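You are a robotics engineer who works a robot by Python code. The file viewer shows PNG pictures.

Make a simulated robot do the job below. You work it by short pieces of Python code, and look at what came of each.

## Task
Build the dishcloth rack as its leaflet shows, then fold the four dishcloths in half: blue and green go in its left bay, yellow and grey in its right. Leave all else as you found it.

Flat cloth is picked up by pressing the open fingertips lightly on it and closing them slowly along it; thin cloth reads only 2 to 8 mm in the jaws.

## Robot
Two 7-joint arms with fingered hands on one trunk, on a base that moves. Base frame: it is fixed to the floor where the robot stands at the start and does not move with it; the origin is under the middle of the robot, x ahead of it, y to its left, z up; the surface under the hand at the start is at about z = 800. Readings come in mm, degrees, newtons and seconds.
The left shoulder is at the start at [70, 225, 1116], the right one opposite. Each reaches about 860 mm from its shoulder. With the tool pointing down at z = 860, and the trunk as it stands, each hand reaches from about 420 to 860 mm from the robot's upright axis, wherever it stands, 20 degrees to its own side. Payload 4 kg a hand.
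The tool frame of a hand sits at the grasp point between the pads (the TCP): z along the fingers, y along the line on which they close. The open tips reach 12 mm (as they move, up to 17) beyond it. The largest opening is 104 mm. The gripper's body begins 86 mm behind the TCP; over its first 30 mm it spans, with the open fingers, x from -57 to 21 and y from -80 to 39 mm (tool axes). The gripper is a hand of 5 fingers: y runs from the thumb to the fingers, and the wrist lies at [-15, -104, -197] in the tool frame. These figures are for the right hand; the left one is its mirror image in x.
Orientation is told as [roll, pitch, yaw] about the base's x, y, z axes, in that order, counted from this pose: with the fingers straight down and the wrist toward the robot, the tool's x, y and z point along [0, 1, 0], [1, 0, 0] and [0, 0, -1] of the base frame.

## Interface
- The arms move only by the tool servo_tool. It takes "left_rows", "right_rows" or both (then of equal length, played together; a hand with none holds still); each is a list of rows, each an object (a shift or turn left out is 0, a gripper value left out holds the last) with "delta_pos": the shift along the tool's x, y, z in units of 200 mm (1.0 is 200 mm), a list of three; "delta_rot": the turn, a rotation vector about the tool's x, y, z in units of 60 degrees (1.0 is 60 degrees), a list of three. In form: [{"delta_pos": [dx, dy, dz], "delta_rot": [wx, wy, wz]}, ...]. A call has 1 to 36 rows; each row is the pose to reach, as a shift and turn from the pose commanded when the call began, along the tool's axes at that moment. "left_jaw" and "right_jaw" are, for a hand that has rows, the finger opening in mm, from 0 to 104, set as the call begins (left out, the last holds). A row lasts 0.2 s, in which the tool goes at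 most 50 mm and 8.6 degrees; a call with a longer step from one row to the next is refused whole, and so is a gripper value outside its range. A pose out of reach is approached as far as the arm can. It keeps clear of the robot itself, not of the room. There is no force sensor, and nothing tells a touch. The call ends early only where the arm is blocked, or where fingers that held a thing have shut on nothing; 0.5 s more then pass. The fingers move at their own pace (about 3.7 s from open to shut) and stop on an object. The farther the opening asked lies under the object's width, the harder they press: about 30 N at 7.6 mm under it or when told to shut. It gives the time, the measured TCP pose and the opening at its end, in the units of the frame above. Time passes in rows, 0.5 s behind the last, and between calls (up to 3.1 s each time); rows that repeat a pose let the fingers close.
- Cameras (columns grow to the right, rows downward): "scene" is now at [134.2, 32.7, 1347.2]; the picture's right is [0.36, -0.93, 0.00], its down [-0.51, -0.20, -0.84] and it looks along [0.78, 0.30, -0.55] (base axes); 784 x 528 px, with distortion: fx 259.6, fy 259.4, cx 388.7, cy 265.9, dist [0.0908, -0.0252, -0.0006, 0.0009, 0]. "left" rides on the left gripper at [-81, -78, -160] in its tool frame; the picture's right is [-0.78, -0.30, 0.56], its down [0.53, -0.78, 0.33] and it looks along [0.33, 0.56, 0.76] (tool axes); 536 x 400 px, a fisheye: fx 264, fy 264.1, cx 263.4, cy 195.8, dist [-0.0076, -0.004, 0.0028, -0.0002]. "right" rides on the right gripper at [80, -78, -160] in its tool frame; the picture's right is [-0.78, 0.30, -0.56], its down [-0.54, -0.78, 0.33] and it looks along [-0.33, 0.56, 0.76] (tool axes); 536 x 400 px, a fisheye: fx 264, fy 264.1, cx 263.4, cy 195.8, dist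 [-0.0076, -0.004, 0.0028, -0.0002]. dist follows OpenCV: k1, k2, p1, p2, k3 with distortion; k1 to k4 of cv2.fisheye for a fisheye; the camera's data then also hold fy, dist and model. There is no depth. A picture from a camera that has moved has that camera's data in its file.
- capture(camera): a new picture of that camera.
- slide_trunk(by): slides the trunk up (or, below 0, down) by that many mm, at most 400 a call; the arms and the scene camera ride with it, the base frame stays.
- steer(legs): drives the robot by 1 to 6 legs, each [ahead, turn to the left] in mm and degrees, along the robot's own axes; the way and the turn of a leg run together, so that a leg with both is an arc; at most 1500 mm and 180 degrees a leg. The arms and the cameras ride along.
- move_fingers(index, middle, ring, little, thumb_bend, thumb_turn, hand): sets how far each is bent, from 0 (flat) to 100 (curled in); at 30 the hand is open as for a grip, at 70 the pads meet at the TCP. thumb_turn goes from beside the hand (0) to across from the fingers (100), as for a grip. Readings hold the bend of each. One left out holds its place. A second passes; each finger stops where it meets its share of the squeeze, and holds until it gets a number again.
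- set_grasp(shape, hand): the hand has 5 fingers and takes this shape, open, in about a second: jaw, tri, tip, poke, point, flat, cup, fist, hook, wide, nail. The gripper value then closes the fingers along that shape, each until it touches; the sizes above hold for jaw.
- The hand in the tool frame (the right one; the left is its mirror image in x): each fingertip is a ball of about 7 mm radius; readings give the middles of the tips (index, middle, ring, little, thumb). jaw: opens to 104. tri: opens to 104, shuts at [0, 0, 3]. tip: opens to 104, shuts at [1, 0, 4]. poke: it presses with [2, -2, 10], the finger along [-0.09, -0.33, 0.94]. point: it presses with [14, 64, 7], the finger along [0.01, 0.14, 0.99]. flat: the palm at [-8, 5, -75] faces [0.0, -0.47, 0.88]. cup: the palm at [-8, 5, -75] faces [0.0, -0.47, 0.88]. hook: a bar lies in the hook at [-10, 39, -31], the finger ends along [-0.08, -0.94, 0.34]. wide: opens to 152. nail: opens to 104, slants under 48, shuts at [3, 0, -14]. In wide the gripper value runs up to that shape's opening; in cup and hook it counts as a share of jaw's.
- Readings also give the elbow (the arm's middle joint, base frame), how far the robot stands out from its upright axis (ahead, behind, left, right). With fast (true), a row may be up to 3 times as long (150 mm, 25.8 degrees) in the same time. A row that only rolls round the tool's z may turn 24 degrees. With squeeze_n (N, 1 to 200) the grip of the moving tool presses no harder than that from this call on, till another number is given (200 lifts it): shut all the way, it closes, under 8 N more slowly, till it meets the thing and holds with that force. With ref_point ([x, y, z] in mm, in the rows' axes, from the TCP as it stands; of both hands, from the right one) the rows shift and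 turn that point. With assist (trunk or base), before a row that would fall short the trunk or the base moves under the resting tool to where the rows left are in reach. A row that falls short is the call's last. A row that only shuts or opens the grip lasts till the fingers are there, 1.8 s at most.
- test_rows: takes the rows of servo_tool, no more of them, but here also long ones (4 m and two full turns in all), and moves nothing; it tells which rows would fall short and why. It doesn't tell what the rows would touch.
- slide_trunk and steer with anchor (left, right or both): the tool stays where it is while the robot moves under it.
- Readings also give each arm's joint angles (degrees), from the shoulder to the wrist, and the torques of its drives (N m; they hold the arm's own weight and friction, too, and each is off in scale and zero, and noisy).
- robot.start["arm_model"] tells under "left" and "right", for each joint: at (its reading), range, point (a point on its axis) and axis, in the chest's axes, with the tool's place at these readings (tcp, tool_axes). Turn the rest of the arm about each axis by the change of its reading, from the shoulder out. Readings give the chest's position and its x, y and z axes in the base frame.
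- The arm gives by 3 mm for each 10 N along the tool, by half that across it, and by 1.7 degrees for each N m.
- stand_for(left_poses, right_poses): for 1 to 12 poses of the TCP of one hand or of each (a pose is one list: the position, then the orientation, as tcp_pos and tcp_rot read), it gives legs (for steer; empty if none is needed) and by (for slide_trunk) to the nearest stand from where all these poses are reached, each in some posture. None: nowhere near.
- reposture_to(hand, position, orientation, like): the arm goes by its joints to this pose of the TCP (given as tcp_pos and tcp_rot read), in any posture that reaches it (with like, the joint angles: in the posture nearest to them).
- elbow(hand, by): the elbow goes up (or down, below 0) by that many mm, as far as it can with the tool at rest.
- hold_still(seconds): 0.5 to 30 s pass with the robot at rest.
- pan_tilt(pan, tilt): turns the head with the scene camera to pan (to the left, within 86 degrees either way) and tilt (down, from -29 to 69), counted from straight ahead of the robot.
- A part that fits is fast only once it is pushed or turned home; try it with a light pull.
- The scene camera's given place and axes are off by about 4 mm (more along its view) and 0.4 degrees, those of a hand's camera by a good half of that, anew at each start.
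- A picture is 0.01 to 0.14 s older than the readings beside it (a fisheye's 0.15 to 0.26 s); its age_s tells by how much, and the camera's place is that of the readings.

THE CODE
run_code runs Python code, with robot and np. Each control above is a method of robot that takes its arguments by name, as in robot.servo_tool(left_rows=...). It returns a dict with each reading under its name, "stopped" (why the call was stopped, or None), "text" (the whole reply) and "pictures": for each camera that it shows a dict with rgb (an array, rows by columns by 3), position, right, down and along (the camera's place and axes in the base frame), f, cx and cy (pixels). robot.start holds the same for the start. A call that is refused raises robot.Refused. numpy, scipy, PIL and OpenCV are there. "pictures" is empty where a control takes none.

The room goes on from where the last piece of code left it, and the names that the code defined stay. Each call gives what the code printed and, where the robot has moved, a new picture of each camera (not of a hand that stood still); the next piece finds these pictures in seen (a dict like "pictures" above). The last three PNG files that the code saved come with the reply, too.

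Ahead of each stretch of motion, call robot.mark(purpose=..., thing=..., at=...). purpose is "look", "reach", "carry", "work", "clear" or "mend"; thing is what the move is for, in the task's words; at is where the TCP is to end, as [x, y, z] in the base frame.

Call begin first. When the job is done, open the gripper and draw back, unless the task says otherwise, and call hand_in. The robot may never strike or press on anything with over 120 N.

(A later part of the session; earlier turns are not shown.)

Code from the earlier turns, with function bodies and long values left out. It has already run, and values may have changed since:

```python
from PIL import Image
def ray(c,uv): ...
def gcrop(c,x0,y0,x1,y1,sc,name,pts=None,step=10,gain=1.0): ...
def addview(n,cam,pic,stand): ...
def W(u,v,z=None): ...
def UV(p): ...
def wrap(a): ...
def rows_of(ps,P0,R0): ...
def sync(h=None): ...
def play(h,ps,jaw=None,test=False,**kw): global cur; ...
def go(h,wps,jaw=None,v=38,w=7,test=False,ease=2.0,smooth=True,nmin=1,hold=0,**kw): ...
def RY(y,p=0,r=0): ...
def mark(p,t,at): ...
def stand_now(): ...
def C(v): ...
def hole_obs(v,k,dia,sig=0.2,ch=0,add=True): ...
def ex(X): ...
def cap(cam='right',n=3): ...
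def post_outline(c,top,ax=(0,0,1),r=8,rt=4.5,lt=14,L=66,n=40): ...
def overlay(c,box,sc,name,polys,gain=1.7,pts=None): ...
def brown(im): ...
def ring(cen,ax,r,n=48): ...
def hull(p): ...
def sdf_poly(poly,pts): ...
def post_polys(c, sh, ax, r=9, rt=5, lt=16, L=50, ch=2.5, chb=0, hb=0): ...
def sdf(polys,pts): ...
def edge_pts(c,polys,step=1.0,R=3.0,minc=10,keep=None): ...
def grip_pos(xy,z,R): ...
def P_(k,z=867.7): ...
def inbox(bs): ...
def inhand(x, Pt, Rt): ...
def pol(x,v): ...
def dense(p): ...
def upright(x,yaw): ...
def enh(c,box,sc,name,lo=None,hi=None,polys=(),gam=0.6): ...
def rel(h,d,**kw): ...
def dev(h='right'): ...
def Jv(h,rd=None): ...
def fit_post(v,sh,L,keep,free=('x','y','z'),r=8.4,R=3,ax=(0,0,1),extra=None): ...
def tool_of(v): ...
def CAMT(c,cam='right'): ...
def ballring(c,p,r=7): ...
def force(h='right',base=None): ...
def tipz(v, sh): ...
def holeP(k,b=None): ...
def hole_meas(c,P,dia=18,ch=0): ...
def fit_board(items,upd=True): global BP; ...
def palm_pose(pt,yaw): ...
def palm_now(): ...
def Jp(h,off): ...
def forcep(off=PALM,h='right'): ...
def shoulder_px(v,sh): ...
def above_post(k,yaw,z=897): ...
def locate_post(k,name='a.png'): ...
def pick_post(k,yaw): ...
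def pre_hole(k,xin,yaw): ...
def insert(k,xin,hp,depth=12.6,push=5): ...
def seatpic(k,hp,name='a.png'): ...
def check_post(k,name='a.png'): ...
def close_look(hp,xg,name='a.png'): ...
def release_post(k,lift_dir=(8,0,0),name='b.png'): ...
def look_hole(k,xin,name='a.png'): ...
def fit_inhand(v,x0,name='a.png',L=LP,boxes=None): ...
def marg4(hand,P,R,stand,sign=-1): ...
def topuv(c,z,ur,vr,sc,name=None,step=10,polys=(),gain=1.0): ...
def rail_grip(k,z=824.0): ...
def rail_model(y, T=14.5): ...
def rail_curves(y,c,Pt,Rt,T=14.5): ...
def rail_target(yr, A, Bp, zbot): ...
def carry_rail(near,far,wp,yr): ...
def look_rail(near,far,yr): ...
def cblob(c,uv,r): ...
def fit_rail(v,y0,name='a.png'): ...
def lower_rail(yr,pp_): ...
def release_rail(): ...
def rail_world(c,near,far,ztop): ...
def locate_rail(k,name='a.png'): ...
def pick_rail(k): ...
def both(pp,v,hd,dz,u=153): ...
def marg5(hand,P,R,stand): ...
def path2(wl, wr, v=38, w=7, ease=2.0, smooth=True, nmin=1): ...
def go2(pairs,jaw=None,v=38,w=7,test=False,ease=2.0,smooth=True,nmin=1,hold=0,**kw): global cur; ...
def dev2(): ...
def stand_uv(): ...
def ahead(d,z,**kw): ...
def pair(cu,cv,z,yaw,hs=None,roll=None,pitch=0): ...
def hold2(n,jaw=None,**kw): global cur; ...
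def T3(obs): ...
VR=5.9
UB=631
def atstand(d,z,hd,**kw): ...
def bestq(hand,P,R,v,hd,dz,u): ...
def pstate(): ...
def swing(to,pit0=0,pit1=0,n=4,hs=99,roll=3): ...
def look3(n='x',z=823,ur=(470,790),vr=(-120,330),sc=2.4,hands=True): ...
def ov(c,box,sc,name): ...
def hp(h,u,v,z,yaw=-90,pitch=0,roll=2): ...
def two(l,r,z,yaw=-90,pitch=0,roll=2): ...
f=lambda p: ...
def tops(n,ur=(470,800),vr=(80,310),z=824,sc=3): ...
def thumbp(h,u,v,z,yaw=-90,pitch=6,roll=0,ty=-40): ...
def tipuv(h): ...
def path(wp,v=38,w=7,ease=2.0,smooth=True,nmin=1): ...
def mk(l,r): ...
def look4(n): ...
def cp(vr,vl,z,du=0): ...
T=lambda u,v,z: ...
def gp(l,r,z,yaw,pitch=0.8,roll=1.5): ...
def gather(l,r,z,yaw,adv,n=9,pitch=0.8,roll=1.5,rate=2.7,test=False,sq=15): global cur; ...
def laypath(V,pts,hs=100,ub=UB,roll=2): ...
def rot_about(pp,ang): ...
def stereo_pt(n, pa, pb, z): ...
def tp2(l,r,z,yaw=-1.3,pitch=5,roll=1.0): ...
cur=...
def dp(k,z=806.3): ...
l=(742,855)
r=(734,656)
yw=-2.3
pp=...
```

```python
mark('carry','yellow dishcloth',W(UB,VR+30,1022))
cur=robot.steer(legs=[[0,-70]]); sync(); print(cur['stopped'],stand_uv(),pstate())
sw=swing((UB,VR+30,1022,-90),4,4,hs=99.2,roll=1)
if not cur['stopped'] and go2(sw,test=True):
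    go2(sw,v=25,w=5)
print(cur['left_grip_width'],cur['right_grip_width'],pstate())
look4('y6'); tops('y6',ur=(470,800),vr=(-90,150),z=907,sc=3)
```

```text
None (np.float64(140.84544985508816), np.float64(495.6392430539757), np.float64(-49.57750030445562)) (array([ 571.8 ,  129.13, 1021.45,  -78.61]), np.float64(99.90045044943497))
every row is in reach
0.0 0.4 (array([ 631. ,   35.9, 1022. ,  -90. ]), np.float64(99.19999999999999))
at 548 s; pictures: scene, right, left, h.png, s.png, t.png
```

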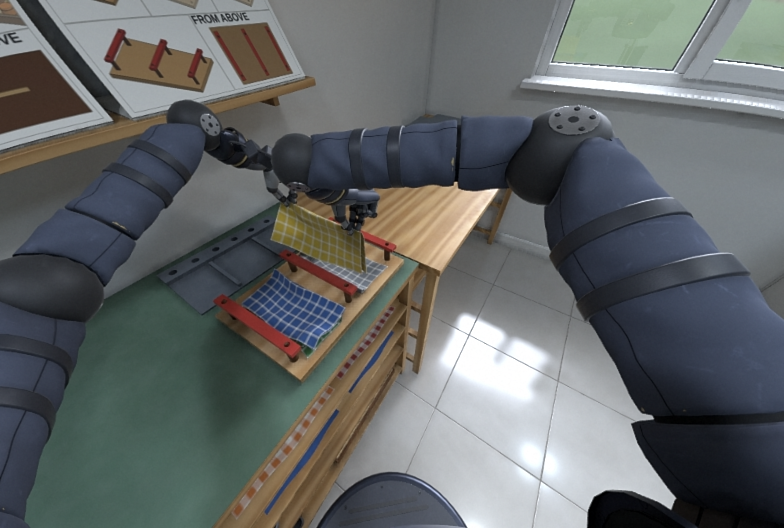

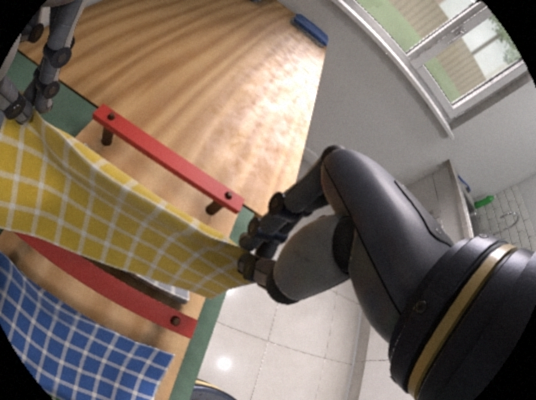

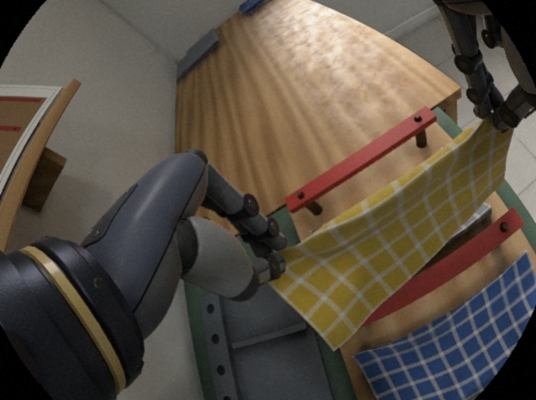

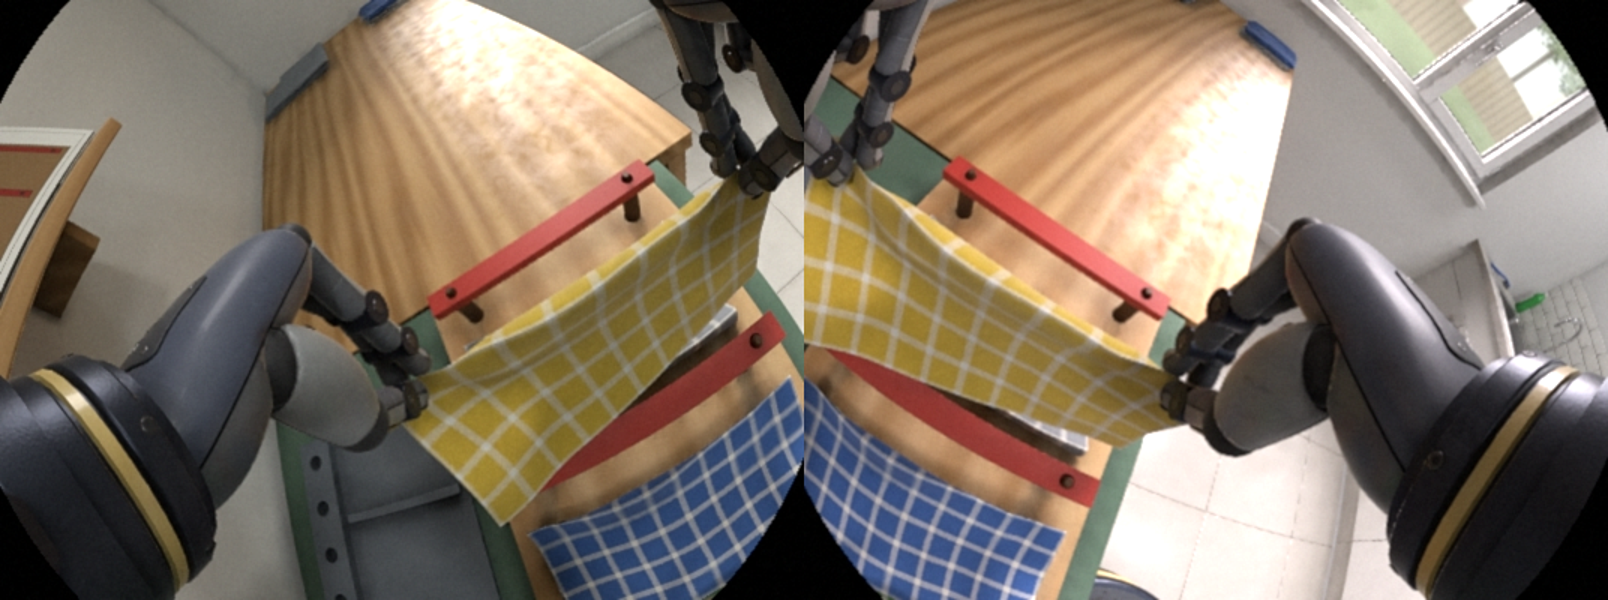

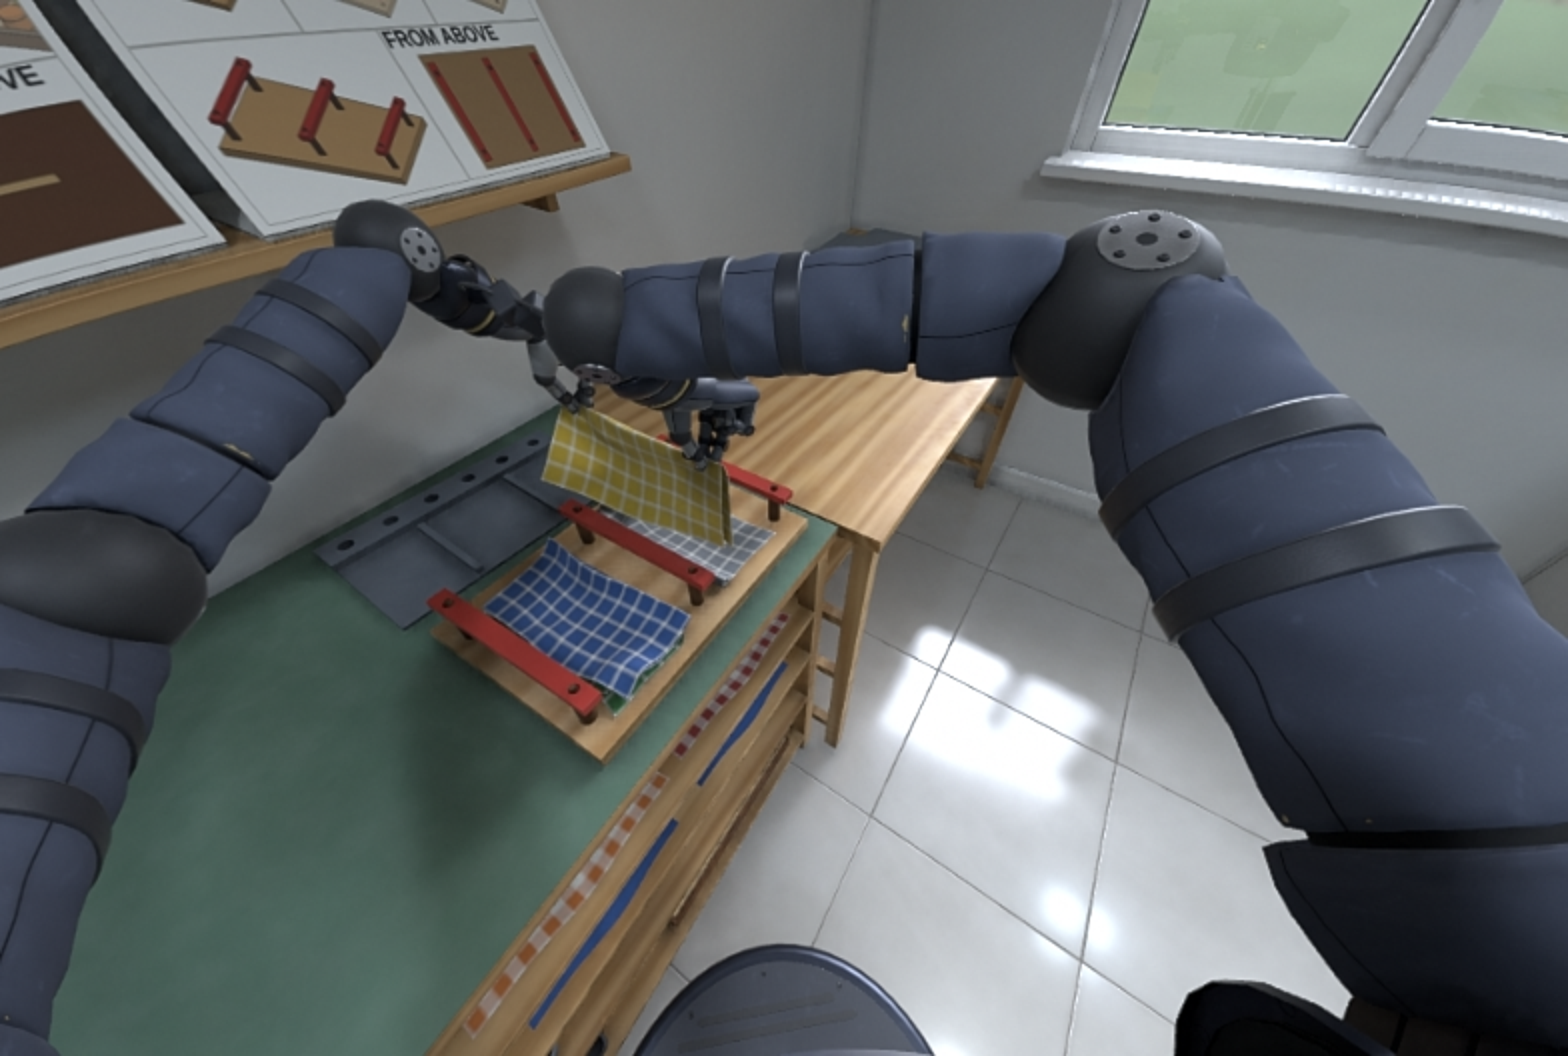

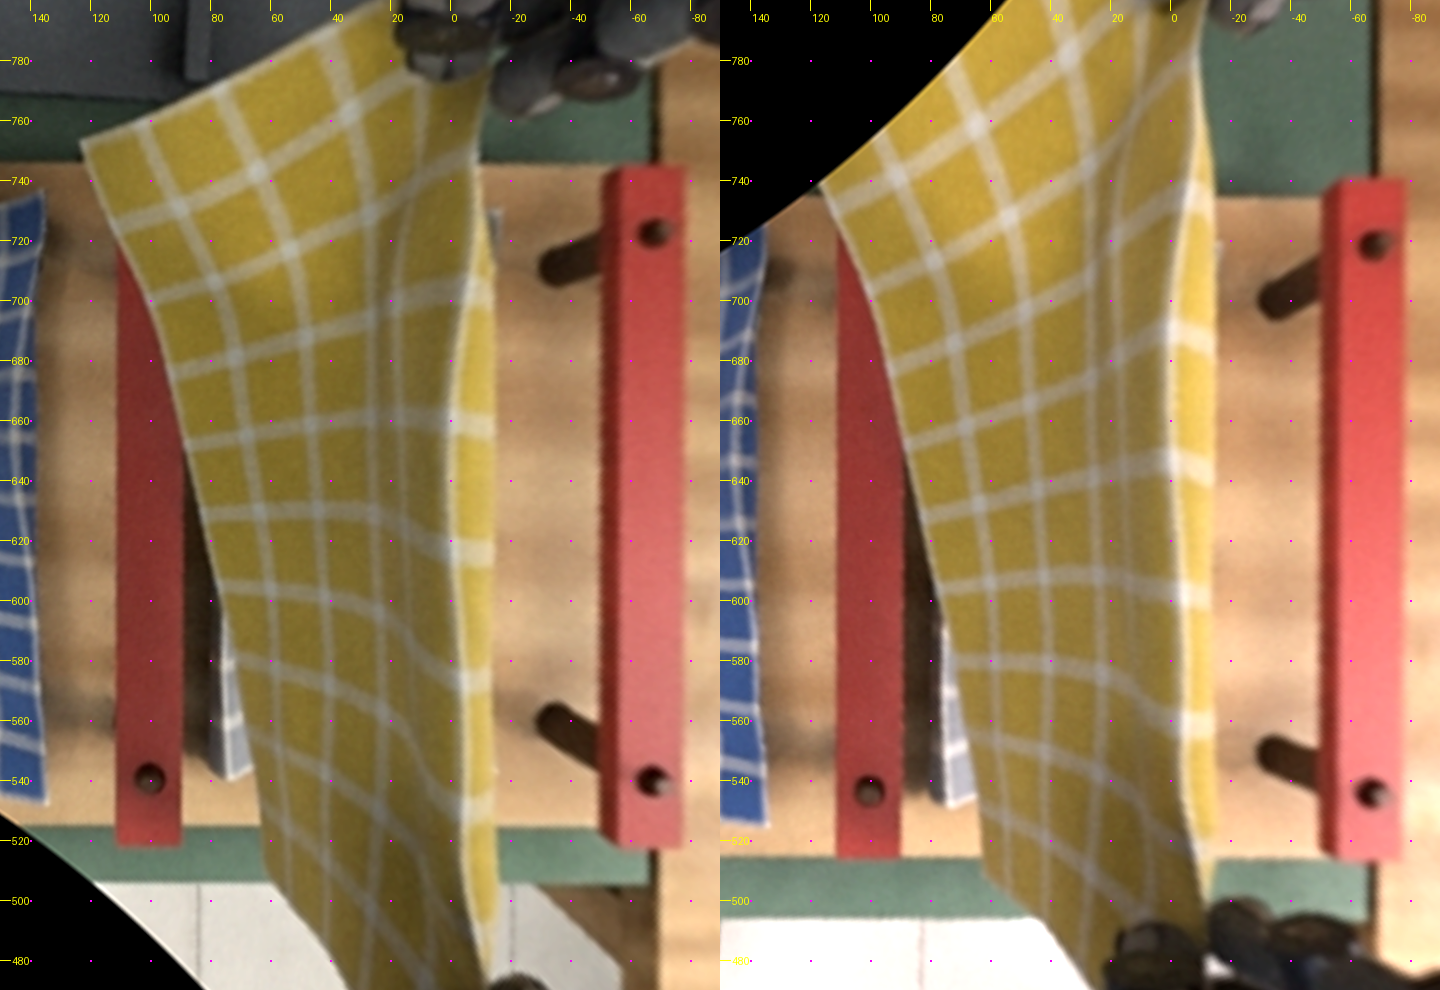

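```python
def pr2(dv,z,yaw,pl,pr_,hs=99.6,roll=1,V=VR):
    return mk(pair(UB,V+dv,z,yaw,hs=hs,roll=roll,pitch=pl)['left'],pair(UB,V+dv,z,yaw,hs=hs,roll=roll,pitch=pr_)['right'])
q=pr2(24,995,-98,20,9)
print(both(q,496,-49.6,50,u=141))
mark('carry','yellow dishcloth',W(UB,VR+24,995))
if go2([q],test=True): go2([q],v=14,w=4)
print(cur['left_grip_width'],cur['right_grip_width'],pstate())
look4('y7'); tops('y7',ur=(470,800),vr=(-90,150),z=882,sc=3)
gcrop(C('y7s'),250,190,410,320,8,'s.png',step=10,gain=1.4)
```

```text
53/ 18
every row is in reach
0.0 0.4 (array([631. ,  29.9, 995. , -98. ]), np.float64(99.59999999999998))
at 550 s; pictures: scene, right, left, h.png, t.png, s.png
```

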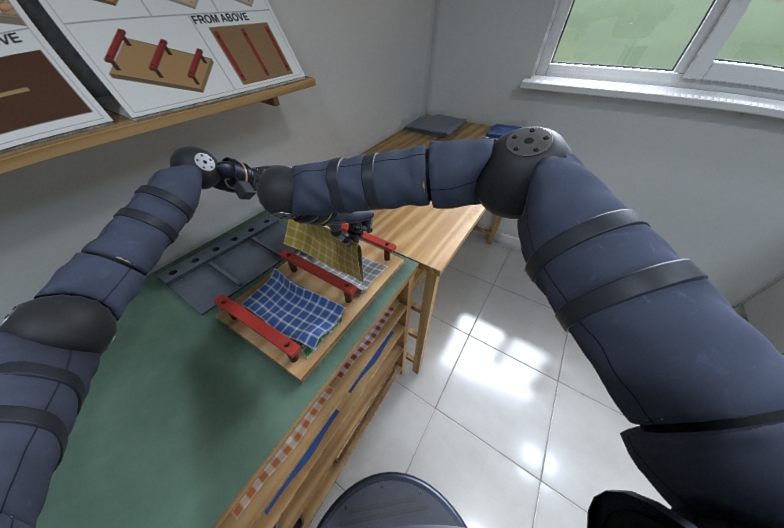

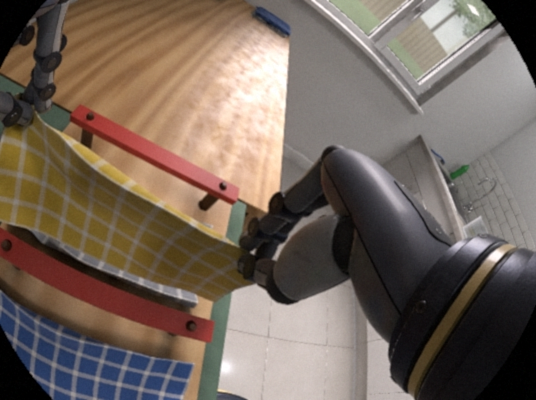

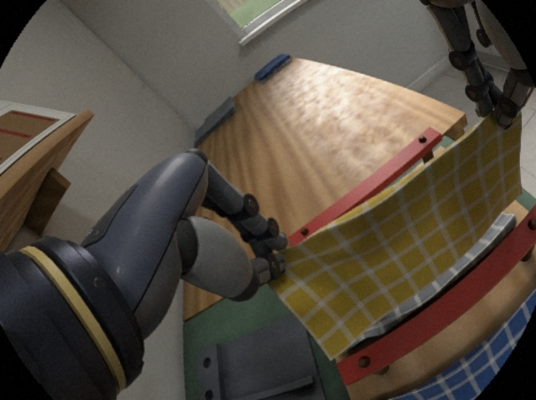

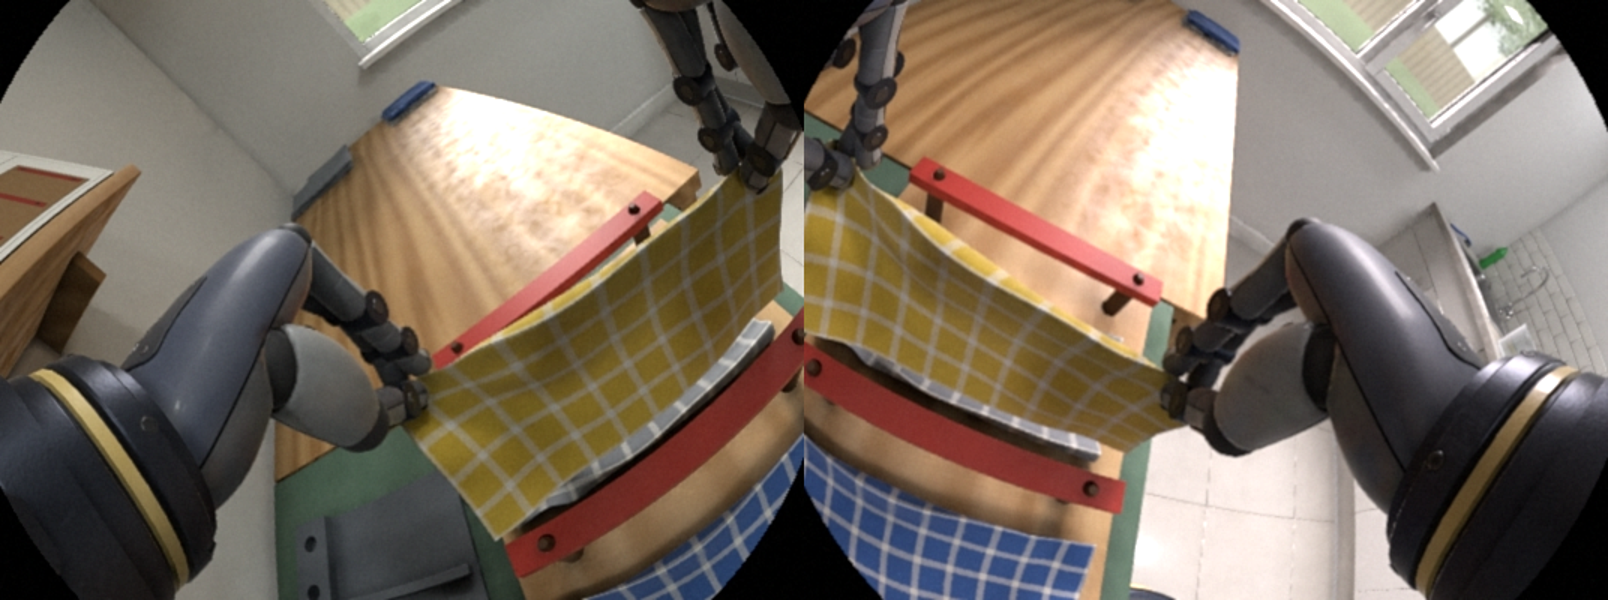

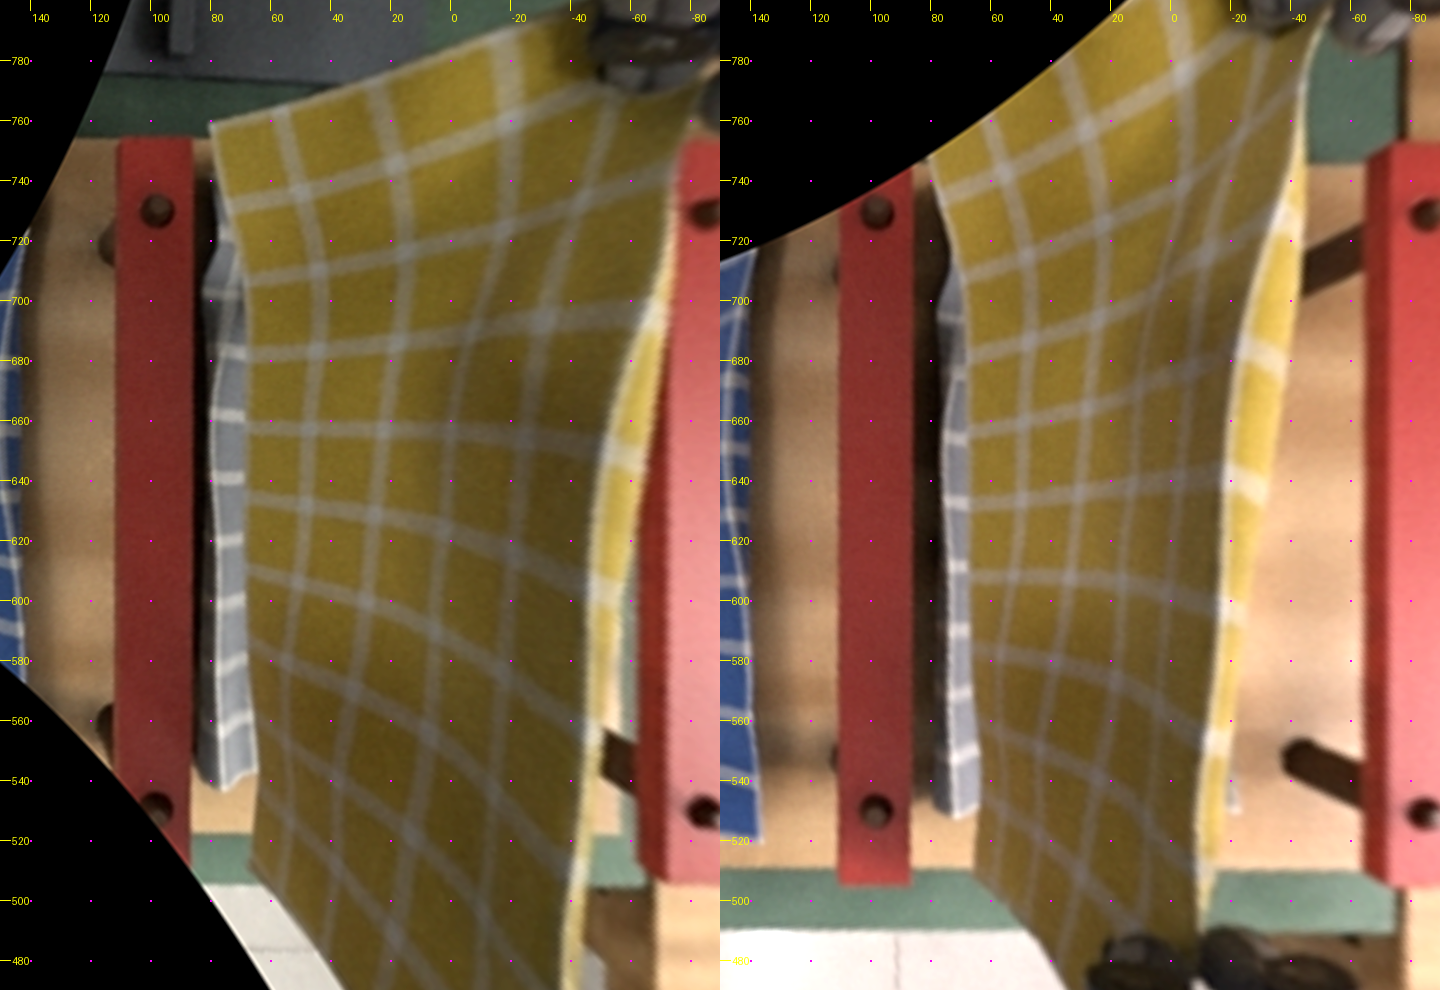

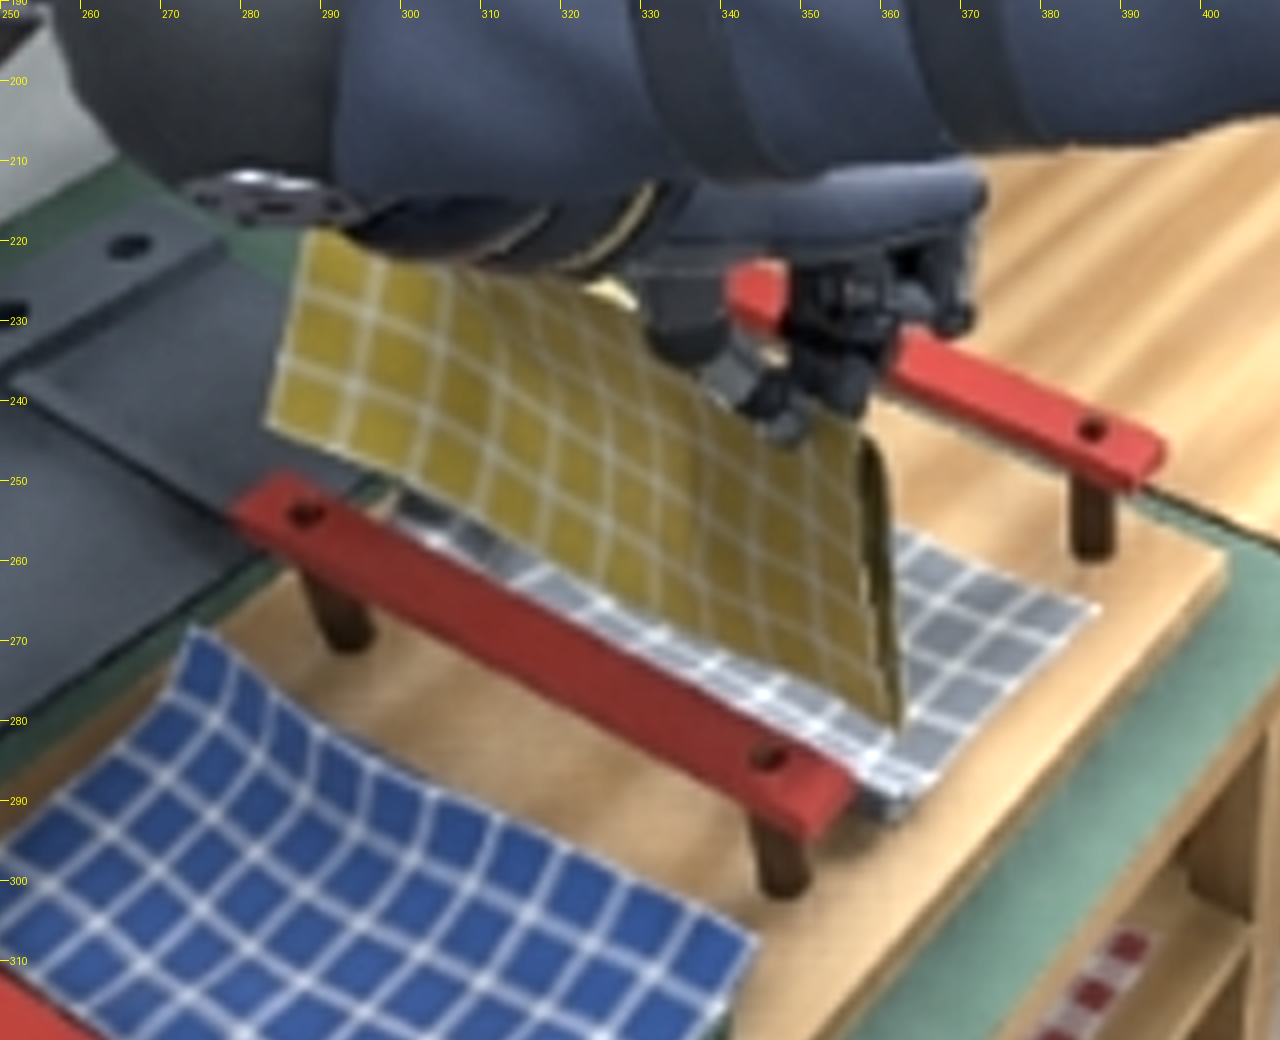

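```python
lp=[pr2(24,976,-98,20,9),pr2(36,958,-91,18,9),pr2(31,935,-90,14,10),pr2(4,897,-90,15,15),pr2(-26,875,-90,18,18),pr2(-46,865,-90,21,21)]
mark('work','yellow dishcloth',W(UB,VR-46,865))
if go2(lp,test=True): go2(lp,v=12,w=3)
print(cur['left_grip_width'],cur['right_grip_width'],pstate())
look3('y8',z=828); tops('y8',ur=(470,800),vr=(-105,125),z=832,sc=3)
gcrop(C('y8s'),250,190,410,320,8,'s.png',step=10,gain=1.4)
```

```text
every row is in reach
0.0 0.4 (array([631. , -40.1, 865. , -90. ]), np.float64(99.60000000000002))
at 554 s; pictures: scene, right, left, h.png, t.png, s.png
```

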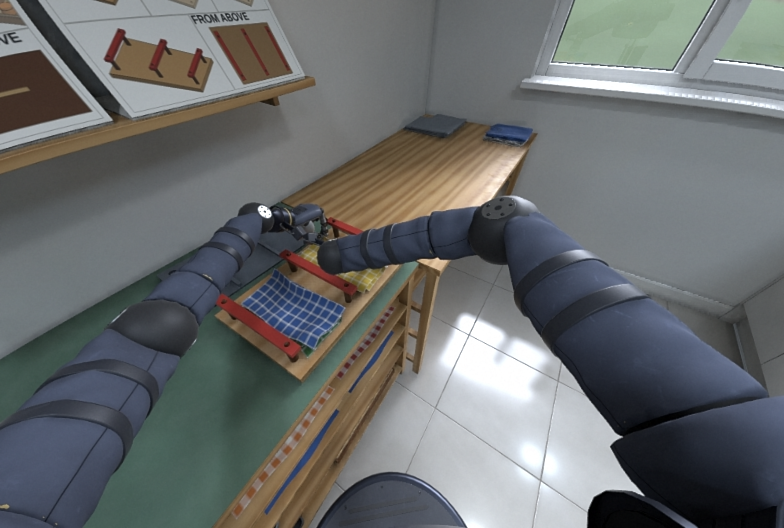

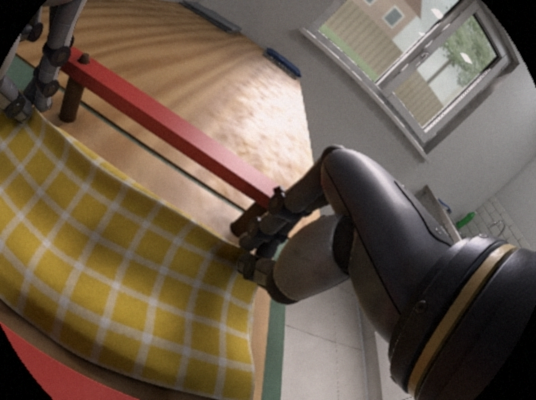

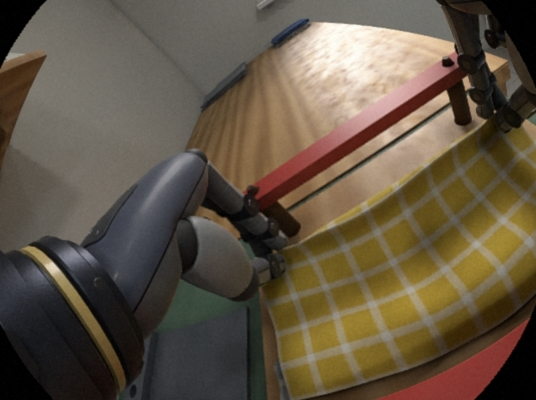

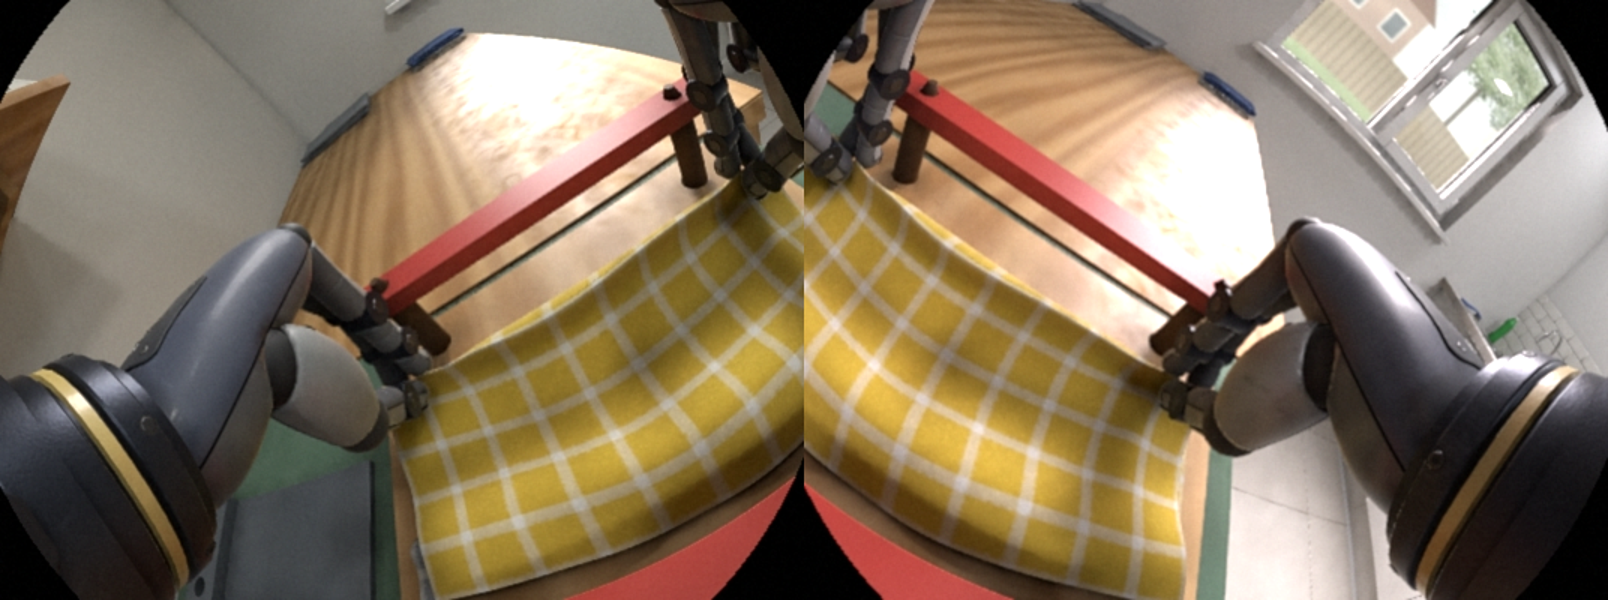

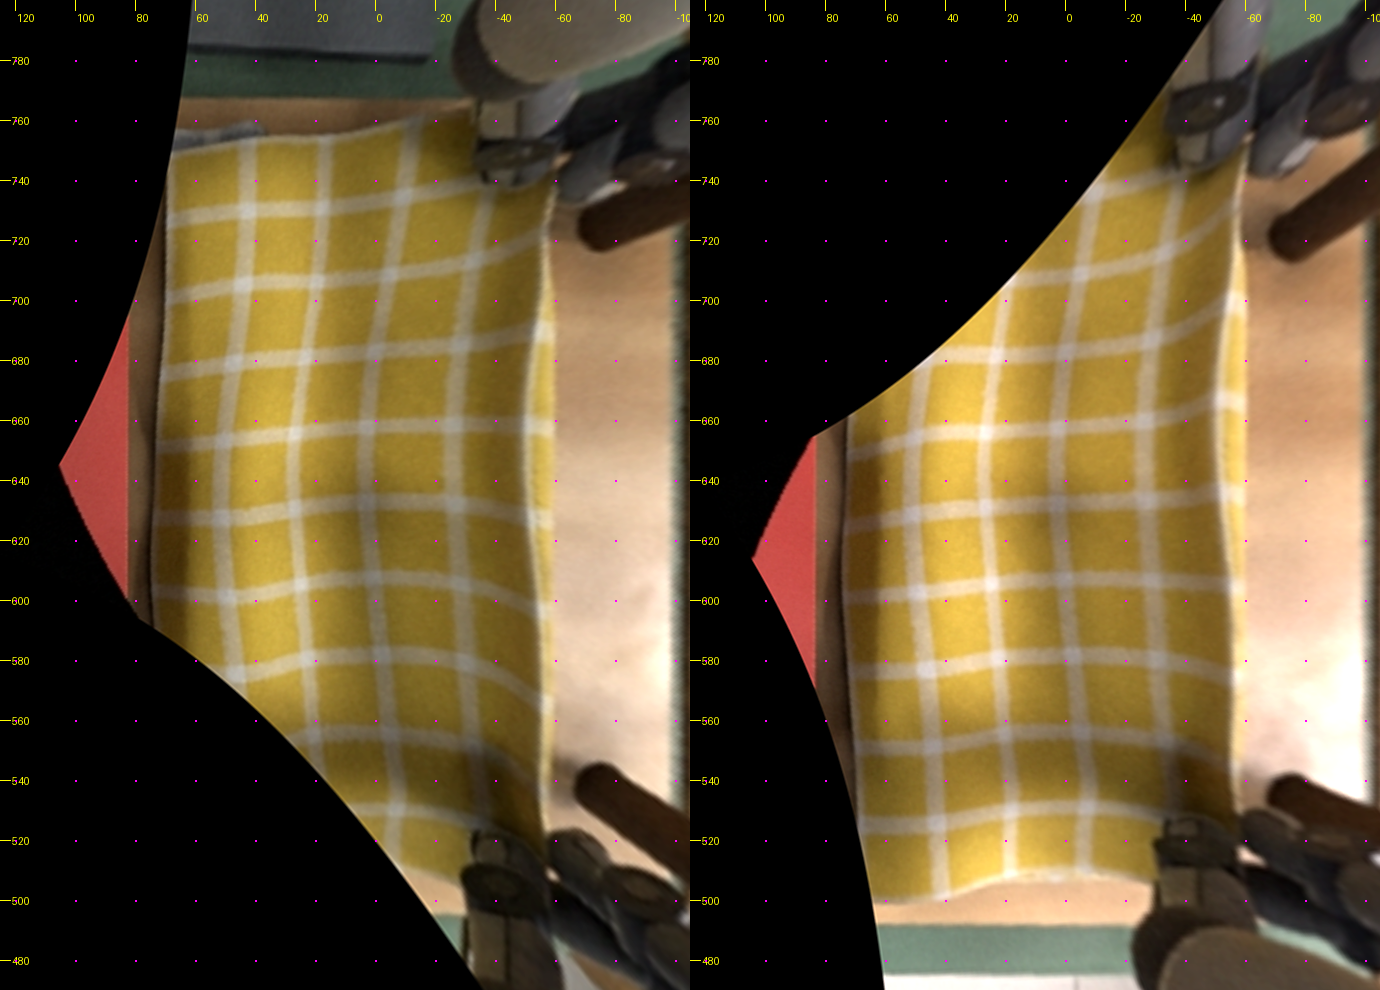

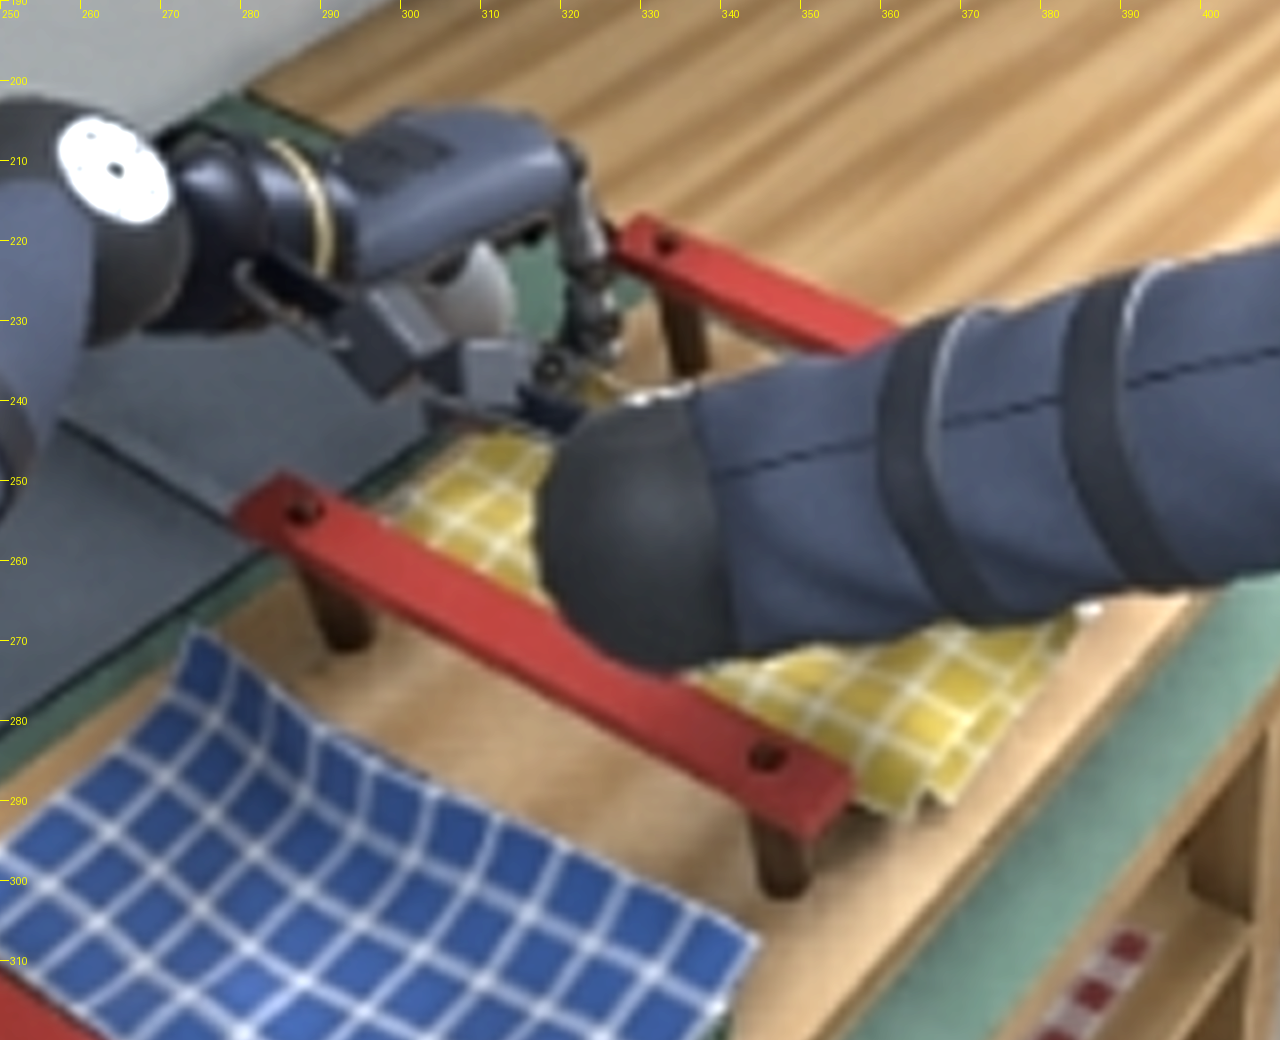

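```python
s=cap('scene',8); addview('y8s','scene',s,stand_now()); l=cap('left',6); addview('y8l','left',l,stand_now()); r=cap('right',6); addview('y8r','right',r,stand_now())
a=gcrop(C('y8l'),245,260,335,400,6.5,None,step=10,gain=1.9); b=gcrop(C('y8r'),200,260,290,400,6.5,None,step=10,gain=1.7)
Image.fromarray(np.hstack([np.array(a),np.array(b)])).save('c.png')
gcrop(C('y8s'),340,255,400,305,18,'c2.png',step=5,gain=1.2)
def onz(c,uv,z):
    d=ray(c,np.array(uv,float)); p=np.array(c['position']); return UV(p+d*(z-p[2])/d[2]).round(1)
for uv in [(363,292),(368.5,290.5),(386.5,266)]: print(uv,onz(C('y8s'),uv,836),onz(C('y8s'),uv,824))
```

```text
(363, 292) [506.1  67.4 836. ] [512.5  60.2 824. ]
(368.5, 290.5) [496.9  55.5 836. ] [503.   48.1 824. ]
(386.5, 266) [505.8 -45.5 836. ] [512.1 -55.1 824. ]
at 554 s; pictures: c.png, c2.png
```

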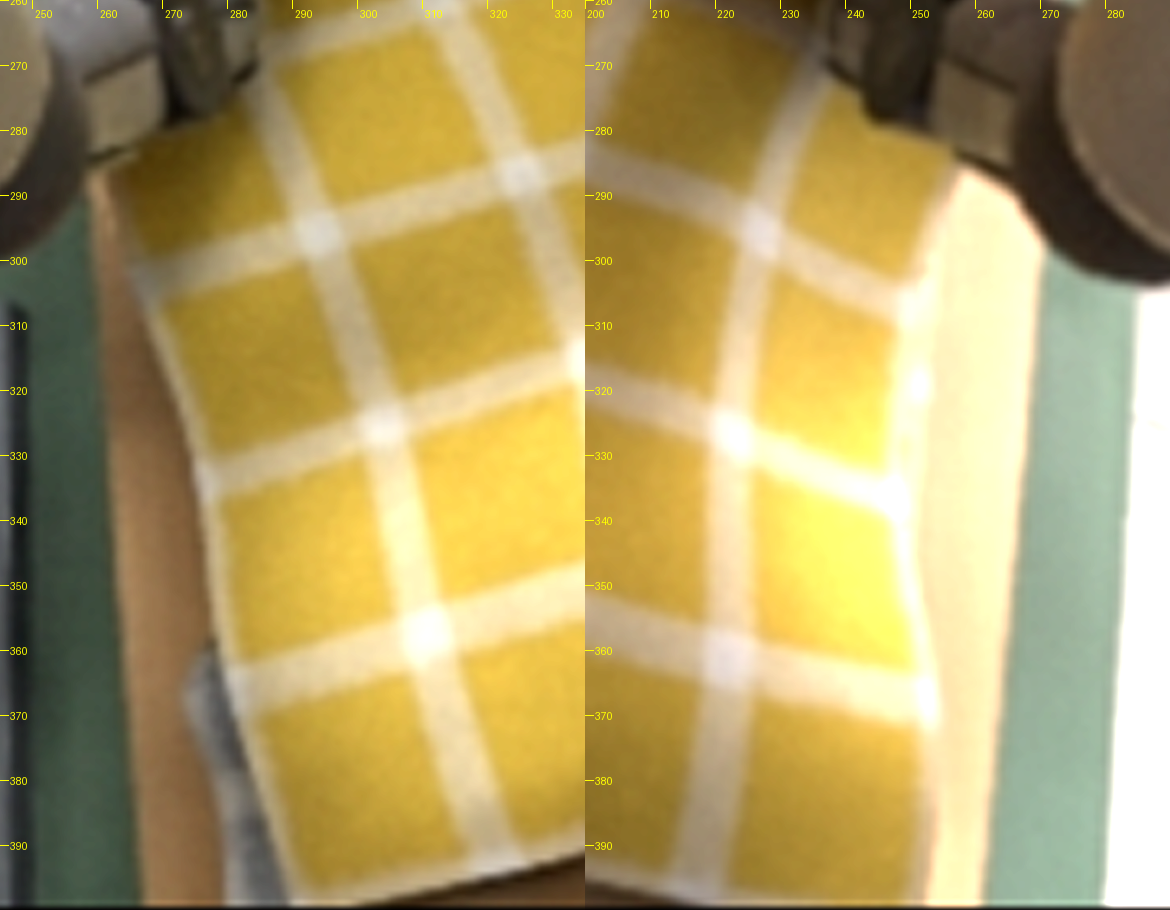

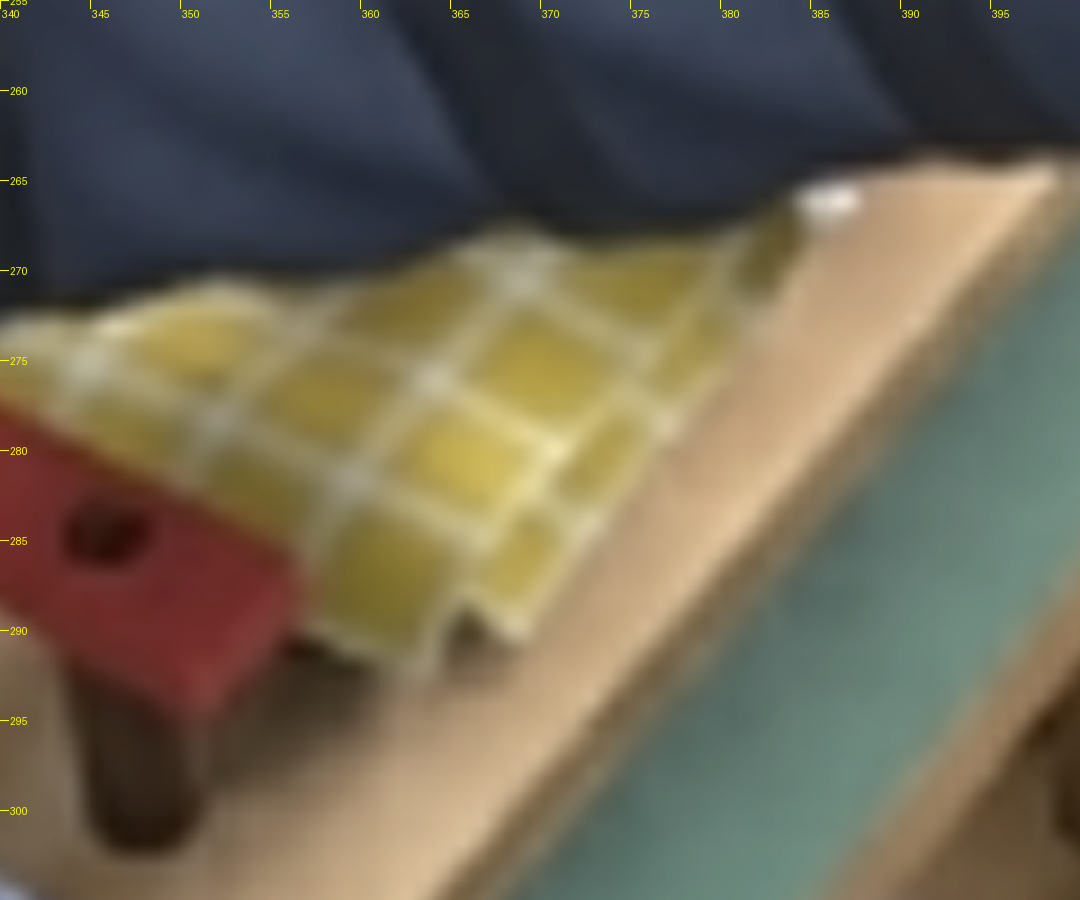

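```python
print([tipuv(h).round(0).tolist() for h in('left','right')])
q=pr2(-63,885,-90,27,27); print(both(q,496,-49.6,50,u=141))
mark('work','yellow dishcloth',W(UB,VR-63,885))
lp=[pr2(-52,876,-90,25,25),q]
if go2(lp,test=True): go2(lp,v=7,w=2)
print(cur['left_grip_width'],cur['right_grip_width'],pstate())
look3('y9',z=828); tops('y9',ur=(470,800),vr=(-105,125),z=838,sc=3)
gcrop(C('y9s'),320,235,410,310,13,'s.png',step=5,gain=1.2)
```

```text
[[[723.0, -39.0, 862.0], [739.0, -38.0, 862.0], [757.0, -13.0, 925.0], [769.0, -10.0, 929.0], [732.0, -25.0, 857.0]], [[539.0, -37.0, 863.0], [522.0, -37.0, 862.0], [505.0, -13.0, 926.0], [492.0, -9.0, 928.0], [532.0, -24.0, 858.0]]]
 30/ 21
every row is in reach
0.0 0.4 (array([631. , -57.1, 885. , -90. ]), np.float64(99.59999999999997))
at 555 s; pictures: scene, right, left, h.png, t.png, s.png
```

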